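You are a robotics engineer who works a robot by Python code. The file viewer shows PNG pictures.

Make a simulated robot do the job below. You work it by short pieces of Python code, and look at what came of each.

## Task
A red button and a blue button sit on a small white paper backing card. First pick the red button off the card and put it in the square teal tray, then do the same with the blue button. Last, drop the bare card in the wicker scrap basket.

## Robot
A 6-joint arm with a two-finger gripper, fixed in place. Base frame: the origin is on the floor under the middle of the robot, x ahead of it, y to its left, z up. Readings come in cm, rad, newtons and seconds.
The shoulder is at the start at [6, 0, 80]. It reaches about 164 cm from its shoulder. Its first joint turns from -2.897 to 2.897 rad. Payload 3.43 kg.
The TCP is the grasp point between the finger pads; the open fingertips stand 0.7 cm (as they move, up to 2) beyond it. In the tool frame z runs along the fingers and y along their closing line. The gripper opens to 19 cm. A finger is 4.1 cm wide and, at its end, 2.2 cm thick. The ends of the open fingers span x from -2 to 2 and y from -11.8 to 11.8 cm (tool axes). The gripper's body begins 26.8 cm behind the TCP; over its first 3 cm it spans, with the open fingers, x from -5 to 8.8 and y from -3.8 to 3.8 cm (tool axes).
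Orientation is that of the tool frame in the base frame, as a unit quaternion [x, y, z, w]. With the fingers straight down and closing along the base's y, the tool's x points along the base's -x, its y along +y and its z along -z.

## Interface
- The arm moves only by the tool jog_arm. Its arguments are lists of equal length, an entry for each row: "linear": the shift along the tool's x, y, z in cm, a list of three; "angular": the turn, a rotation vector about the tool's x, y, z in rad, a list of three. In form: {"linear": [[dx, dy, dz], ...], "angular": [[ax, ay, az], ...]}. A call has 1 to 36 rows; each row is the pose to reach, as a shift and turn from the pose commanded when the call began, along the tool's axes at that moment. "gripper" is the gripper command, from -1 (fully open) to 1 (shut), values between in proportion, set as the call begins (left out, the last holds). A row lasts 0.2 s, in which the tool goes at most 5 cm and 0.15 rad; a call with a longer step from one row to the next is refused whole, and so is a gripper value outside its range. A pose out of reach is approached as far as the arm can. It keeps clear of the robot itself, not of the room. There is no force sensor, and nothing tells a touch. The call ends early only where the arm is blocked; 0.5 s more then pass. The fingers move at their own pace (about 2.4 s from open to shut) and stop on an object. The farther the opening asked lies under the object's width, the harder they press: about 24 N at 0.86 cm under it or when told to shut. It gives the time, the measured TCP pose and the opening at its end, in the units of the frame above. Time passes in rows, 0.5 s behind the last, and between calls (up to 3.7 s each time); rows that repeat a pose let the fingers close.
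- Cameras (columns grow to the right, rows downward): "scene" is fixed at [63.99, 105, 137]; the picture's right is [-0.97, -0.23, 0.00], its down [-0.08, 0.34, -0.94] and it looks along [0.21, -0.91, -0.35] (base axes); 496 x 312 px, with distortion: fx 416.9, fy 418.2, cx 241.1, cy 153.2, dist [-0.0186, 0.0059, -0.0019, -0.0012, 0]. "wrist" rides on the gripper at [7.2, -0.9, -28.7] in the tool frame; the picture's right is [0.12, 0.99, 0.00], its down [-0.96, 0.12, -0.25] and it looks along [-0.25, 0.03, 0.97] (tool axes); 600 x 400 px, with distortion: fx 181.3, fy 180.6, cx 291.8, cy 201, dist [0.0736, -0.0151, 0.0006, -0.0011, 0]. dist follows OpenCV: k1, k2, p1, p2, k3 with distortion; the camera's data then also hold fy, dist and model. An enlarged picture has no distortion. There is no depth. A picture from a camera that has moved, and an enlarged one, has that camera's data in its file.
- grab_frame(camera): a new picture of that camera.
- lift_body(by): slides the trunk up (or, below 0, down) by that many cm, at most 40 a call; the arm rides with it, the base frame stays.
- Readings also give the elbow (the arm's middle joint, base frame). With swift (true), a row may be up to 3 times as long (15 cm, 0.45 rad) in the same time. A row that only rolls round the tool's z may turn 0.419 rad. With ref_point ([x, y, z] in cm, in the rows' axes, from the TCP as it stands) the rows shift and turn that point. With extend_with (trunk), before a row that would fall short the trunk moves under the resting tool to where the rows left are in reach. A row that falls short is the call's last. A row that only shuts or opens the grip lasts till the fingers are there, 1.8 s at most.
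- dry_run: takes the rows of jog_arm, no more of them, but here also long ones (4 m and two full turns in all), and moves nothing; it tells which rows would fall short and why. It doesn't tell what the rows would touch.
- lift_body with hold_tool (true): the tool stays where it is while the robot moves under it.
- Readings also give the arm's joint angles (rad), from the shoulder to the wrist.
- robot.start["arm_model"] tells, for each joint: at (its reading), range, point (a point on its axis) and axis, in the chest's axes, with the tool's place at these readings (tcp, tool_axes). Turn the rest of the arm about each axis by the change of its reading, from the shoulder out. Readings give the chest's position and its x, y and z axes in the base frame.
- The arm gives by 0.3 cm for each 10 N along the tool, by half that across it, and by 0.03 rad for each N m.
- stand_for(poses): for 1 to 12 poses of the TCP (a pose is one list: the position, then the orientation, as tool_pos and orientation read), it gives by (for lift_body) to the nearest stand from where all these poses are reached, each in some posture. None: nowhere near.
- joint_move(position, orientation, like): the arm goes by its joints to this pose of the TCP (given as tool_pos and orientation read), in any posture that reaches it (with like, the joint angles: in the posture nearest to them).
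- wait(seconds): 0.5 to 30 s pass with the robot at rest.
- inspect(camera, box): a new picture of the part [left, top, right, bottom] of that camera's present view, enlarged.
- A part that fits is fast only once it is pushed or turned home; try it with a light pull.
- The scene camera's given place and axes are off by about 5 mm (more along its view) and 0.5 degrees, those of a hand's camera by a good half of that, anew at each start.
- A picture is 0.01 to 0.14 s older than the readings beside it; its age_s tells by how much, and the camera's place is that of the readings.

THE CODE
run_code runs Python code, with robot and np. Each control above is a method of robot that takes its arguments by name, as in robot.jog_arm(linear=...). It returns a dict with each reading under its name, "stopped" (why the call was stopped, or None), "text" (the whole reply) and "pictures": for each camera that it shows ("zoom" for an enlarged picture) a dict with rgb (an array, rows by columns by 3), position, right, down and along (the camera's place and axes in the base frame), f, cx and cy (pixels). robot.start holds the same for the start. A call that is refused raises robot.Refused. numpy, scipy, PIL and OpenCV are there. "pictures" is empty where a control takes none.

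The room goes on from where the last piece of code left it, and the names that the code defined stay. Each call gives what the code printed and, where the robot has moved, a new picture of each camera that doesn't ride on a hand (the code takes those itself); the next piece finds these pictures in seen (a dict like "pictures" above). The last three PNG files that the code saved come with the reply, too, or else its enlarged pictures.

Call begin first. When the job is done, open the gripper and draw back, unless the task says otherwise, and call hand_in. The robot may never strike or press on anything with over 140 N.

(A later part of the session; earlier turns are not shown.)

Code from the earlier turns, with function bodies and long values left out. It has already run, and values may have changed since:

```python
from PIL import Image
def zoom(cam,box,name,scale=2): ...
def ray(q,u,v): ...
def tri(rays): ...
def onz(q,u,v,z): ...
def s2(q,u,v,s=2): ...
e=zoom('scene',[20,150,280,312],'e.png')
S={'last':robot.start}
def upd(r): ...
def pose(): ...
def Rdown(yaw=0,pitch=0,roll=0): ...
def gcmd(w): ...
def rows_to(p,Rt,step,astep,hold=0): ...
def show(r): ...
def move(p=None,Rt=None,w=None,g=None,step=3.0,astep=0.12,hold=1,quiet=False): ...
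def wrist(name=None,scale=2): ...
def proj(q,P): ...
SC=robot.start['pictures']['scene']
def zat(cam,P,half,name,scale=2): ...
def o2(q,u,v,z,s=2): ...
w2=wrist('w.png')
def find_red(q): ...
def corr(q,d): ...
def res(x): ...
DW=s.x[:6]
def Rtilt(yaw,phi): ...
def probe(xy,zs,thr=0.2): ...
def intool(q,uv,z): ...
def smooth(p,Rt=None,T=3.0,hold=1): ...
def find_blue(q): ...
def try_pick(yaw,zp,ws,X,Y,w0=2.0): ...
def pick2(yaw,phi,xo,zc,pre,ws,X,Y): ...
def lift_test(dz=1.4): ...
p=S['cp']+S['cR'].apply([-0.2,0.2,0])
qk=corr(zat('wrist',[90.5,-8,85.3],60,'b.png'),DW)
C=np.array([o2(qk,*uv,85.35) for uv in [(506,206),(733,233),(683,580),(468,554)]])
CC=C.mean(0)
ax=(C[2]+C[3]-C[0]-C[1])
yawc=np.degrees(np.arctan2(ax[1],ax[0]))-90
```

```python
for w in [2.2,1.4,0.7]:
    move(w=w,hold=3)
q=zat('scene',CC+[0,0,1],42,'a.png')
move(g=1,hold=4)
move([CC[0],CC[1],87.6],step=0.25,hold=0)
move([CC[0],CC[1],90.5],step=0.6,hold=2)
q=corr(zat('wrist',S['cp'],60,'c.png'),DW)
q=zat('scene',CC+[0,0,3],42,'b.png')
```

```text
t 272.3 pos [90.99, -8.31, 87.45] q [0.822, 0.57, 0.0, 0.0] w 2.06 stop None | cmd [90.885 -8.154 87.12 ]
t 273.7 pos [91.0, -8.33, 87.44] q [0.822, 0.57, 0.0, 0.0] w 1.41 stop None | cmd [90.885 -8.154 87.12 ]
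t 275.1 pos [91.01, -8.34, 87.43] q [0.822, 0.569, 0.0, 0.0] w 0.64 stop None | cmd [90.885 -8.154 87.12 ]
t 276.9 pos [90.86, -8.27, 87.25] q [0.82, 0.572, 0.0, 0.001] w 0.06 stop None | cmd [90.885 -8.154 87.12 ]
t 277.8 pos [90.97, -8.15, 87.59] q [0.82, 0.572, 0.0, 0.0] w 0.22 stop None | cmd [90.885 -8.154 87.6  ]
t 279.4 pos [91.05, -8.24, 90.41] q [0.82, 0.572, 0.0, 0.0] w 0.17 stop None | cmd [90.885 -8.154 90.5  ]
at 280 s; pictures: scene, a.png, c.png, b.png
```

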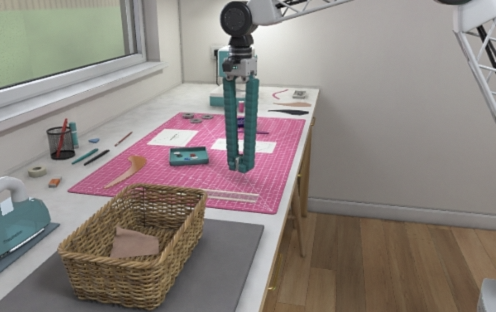

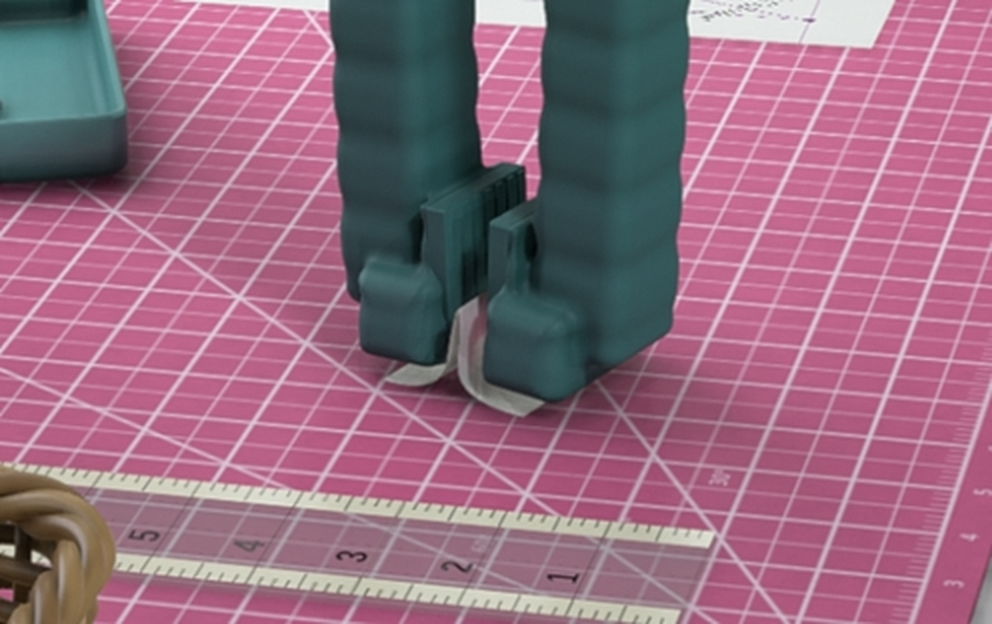

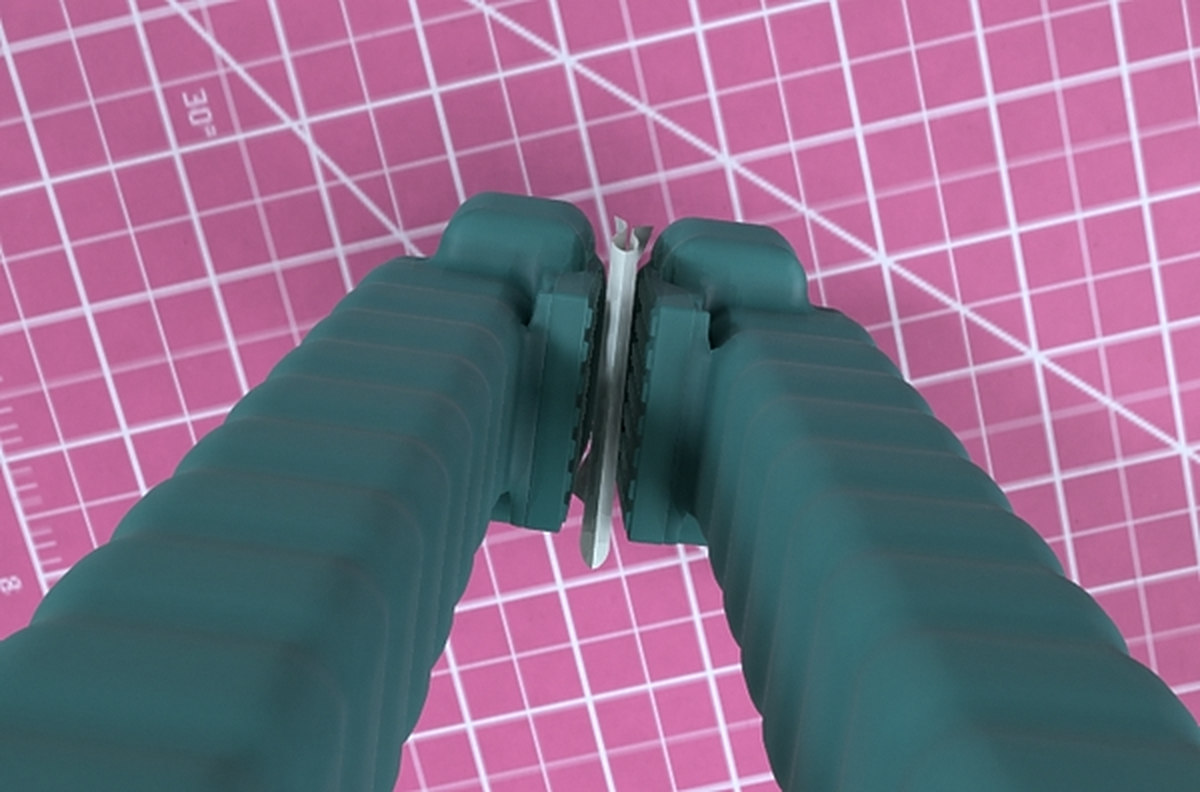

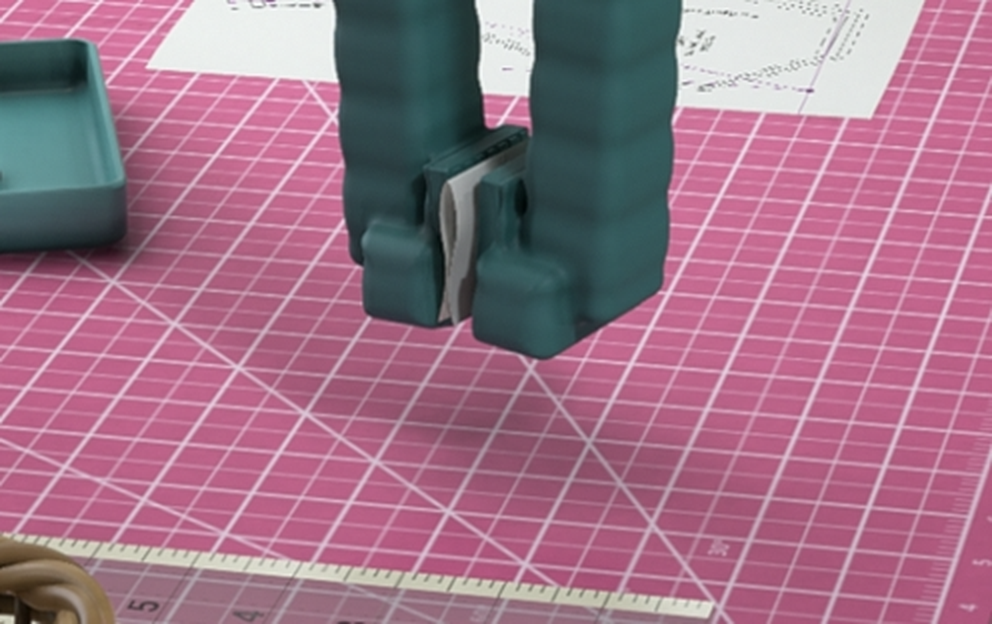

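```python
B=[]
for pe,pw in [((705,163),(765,490)),((525,435),(1185,575)),((160,385),(1092,757))]:
    P,err=tri([s2(e,*pe),s2(corr(w2,DW),*pw)]); print(P,err); B.append(P)
BC=(B[0]+B[2])/2; print(BC)
zr=max(b_[2] for b_ in B)
smooth([91,-7,zr+10],T=2.4,hold=0)
smooth([BC[0],BC[1],zr+10],Rdown(-180+0) if False else Rdown(-90),T=4.4,hold=2)
w3=corr(wrist('w.png'),DW)
q=zat('scene',[BC[0],BC[1],zr],110,'b.png')
```

```text
[90.653 22.583 94.549] [1.4618332104122147, 1.461833210412193]
[90.838 51.863 96.143] [0.20599997896145922, 0.20599997896145528]
[108.282  52.405  96.369] [0.13998752487912058, 0.13998752487910388]
[99.467 37.494 95.459]
t 286.9 pos [90.88, -7.29, 106.3] q [0.82, 0.572, 0.0, 0.0] w 0.25 stop None | cmd [ 91.     -7.    106.369]
t 292.1 pos [99.36, 37.69, 106.25] q [0.707, 0.707, 0.001, 0.003] w 0.08 stop None | cmd [ 99.467  37.494 106.369]
at 293 s; pictures: scene, w.png, b.png
```

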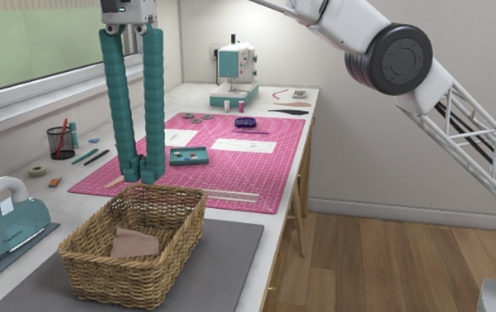

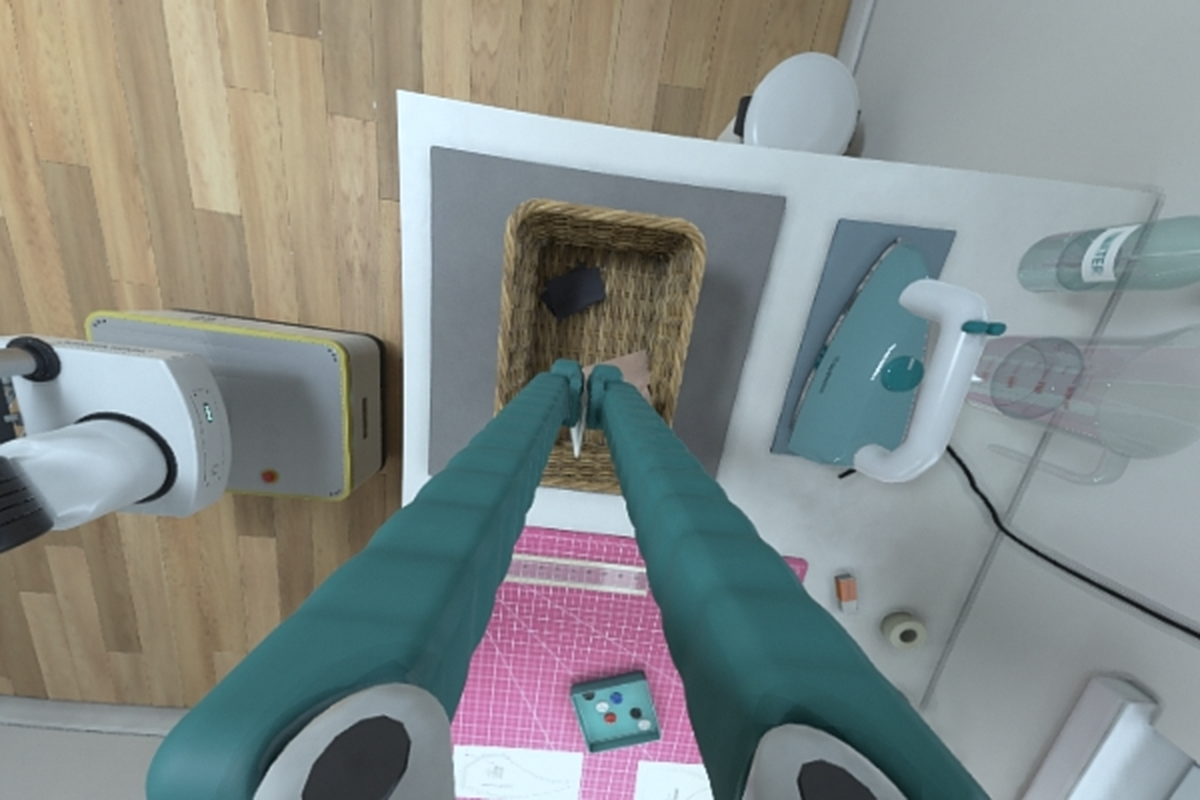

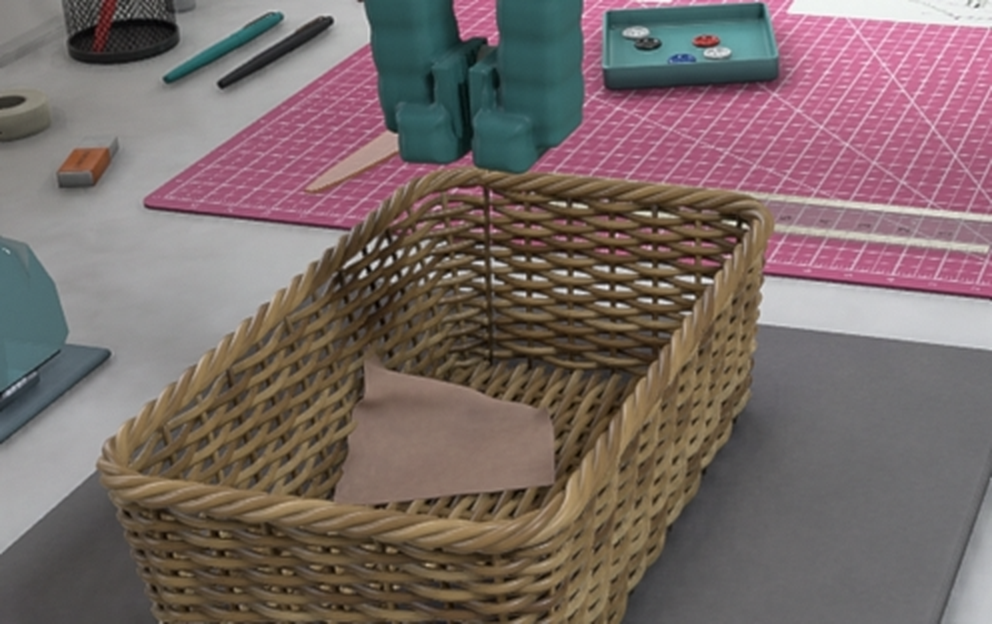

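```python
print([o2(w3,*uv,96.3) for uv in [(520,205),(697,228),(498,400),(672,410),(590,488)]])
smooth([99.4,38,104],Rdown(0),T=4.4,hold=0)
smooth([99.4,38,93.2],T=2.2,hold=1)
q=zat('scene',[99.4,38,93],90,'a.png')
for w in [1.5,3.5,6,9.5]:
    move(w=w,hold=3)
q=corr(zat('wrist',[99.4,38,88],110,'c.png'),DW)
q=zat('scene',[99.4,38,93],90,'b.png')
```

```text
[array([91.257, 53.102, 96.3  ]), array([108.224,  53.204,  96.3  ]), array([90.247, 33.799, 96.3  ]), array([109.322,  34.986,  96.3  ]), array([101.557,  24.464,  96.3  ])]
t 301.2 pos [99.31, 38.08, 103.92] q [0.001, 1.0, -0.003, -0.001] w 0.13 stop None | cmd [ 99.4  38.  104. ]
t 303.9 pos [99.27, 38.08, 93.27] q [0.001, 1.0, -0.003, -0.001] w 0.23 stop None | cmd [99.4 38.  93.2]
t 305.7 pos [99.31, 38.09, 93.25] q [0.001, 1.0, -0.003, -0.001] w 1.46 stop None | cmd [99.4 38.  93.2]
t 307.1 pos [99.32, 38.11, 93.32] q [0.001, 1.0, -0.003, -0.001] w 3.46 stop None | cmd [99.4 38.  93.2]
t 308.5 pos [99.26, 38.03, 93.27] q [0.001, 1.0, -0.004, -0.001] w 5.99 stop None | cmd [99.4 38.  93.2]
t 310.1 pos [99.27, 38.05, 93.24] q [0.001, 1.0, -0.004, -0.001] w 9.49 stop None | cmd [99.4 38.  93.2]
at 310 s; pictures: scene, a.png, c.png, b.png
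```

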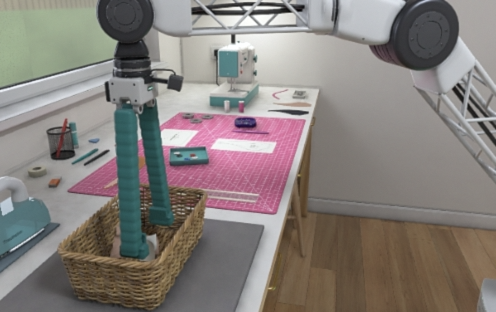

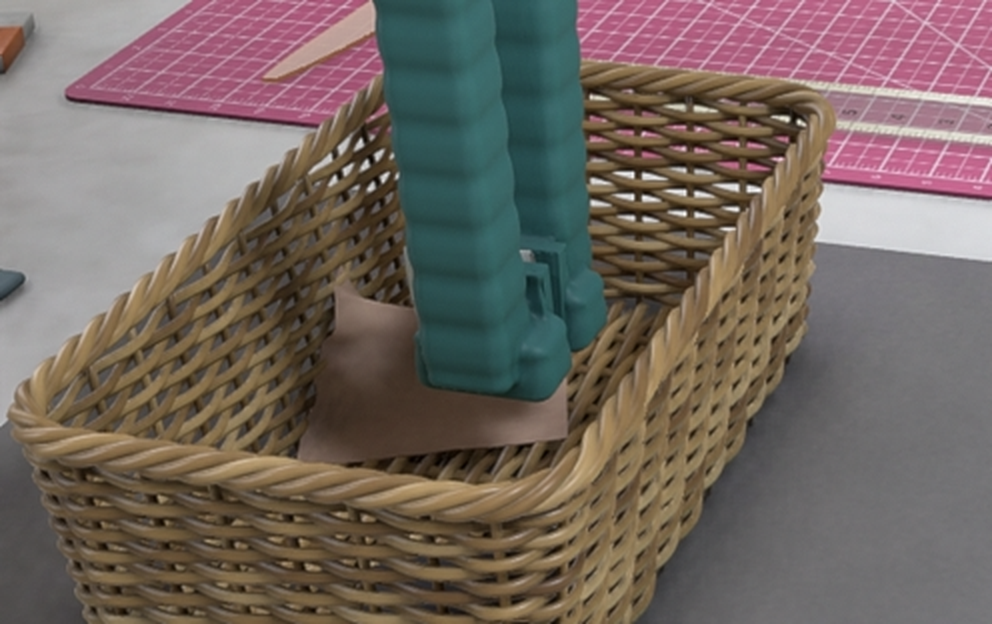

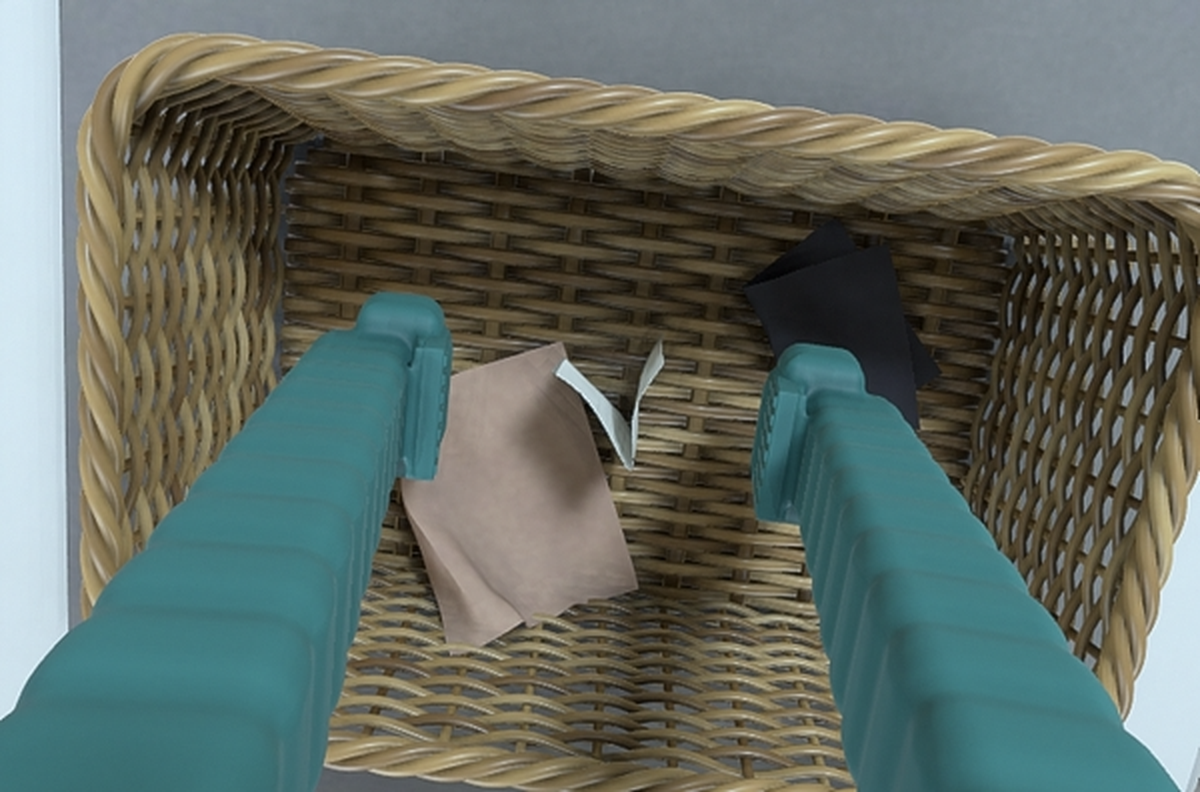

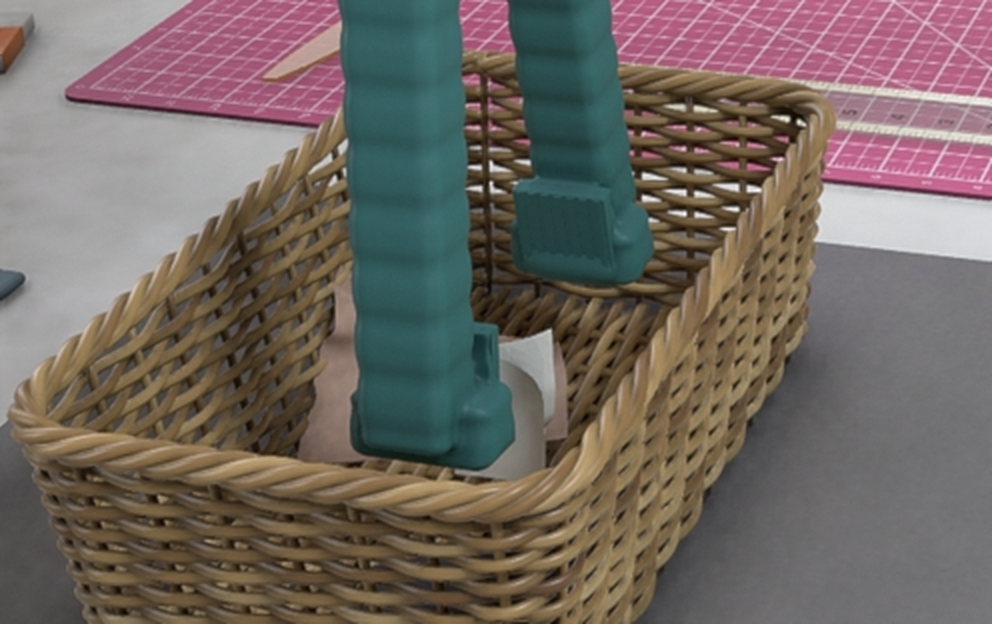

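```python
smooth([99.4,38,110],T=2.6,hold=1)
q=corr(zat('wrist',[99.4,38,88],75,'a.png'),DW)
smooth([70.2,-7.24,125.4],T=5,hold=1)
move(g=-1,hold=8)
upd(robot.wait(seconds=3))
a2=zoom('wrist',[215,185,345,295],'c.png')
s_end=robot.grab_frame(camera='scene')['pictures']['scene']
Image.fromarray(np.vstack([SC['rgb'],s_end['rgb']])).resize((992,1248),Image.LANCZOS).save('b.png')
```

```text
t 312.8 pos [99.19, 38.08, 108.2] q [0.001, 1.0, 0.0, 0.005] w 9.49 stop None | cmd [ 99.4  38.  110. ]
t 318.2 pos [70.15, -7.35, 123.23] q [0.001, 1.0, 0.0, 0.004] w 9.49 stop None | cmd [ 70.2   -7.24 125.4 ]
t 321.6 pos [70.14, -7.33, 123.24] q [0.001, 1.0, 0.0, 0.004] w 19.02 stop None | cmd [ 70.2   -7.24 125.4 ]
3.64 times; it has an f, cx and cy of its own (396, 600, 3) 660.7 341.5 58.5
at 325 s; pictures: scene, a.png, c.png, b.png
```

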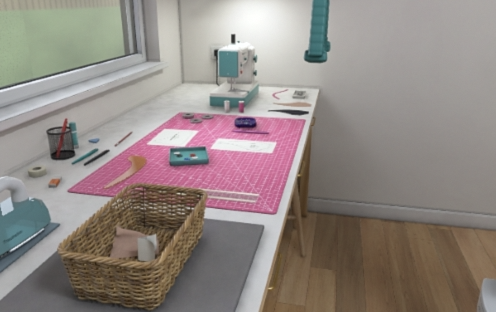

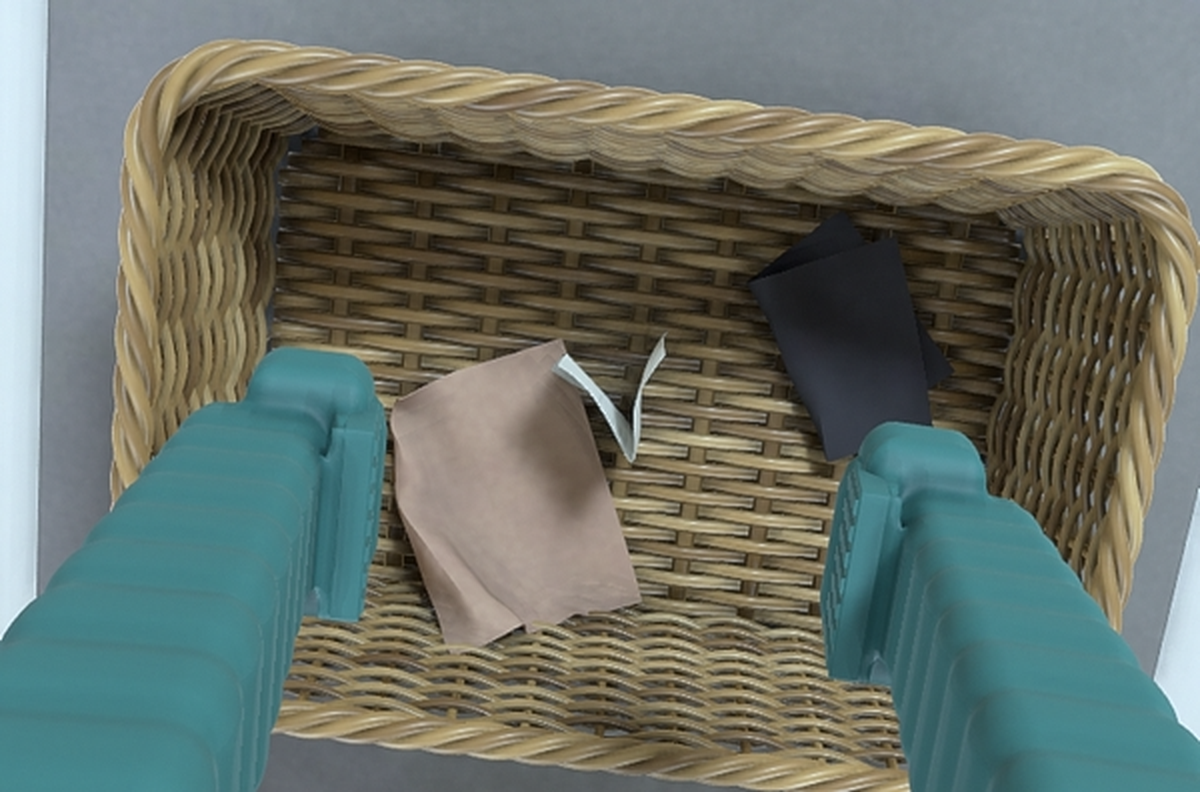

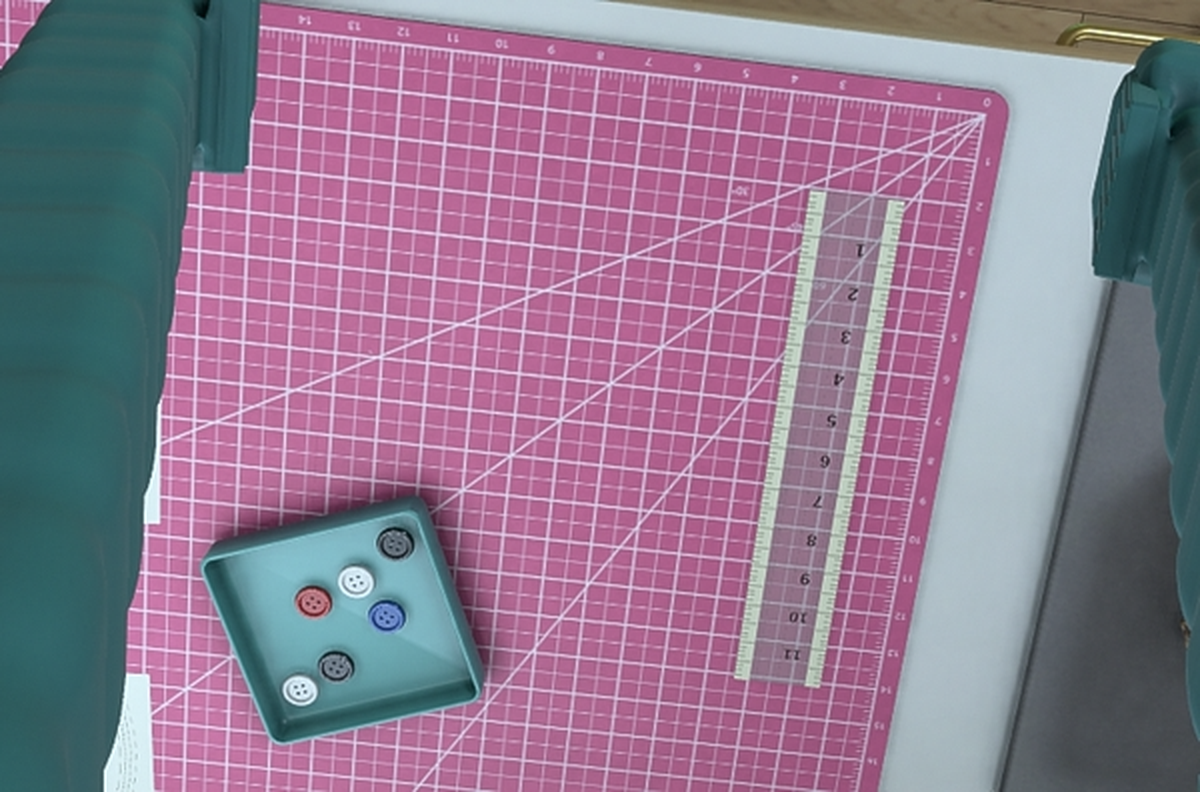

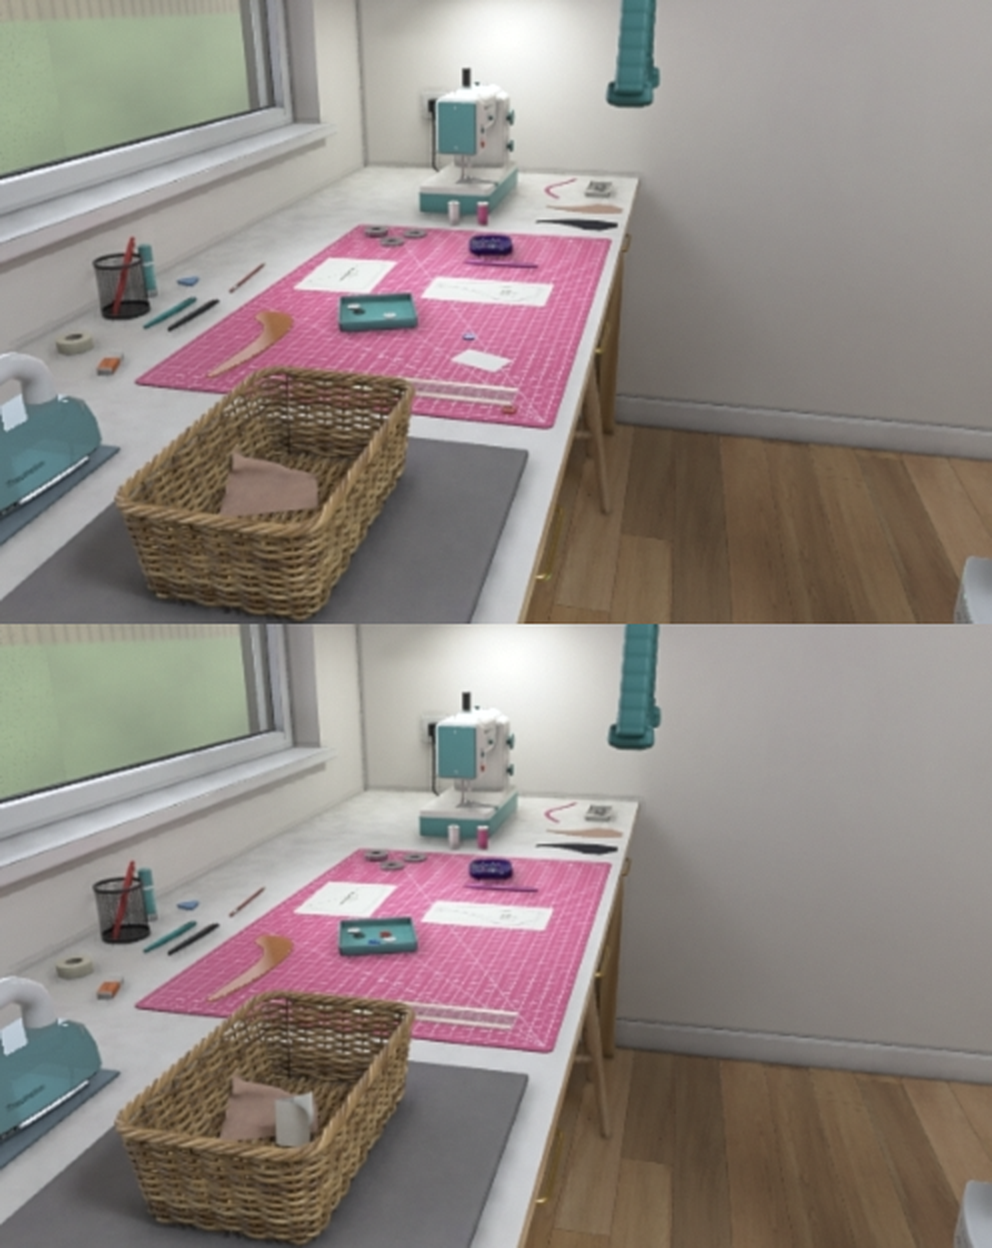

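Request:
hand_in()

```text
Handed in.
```

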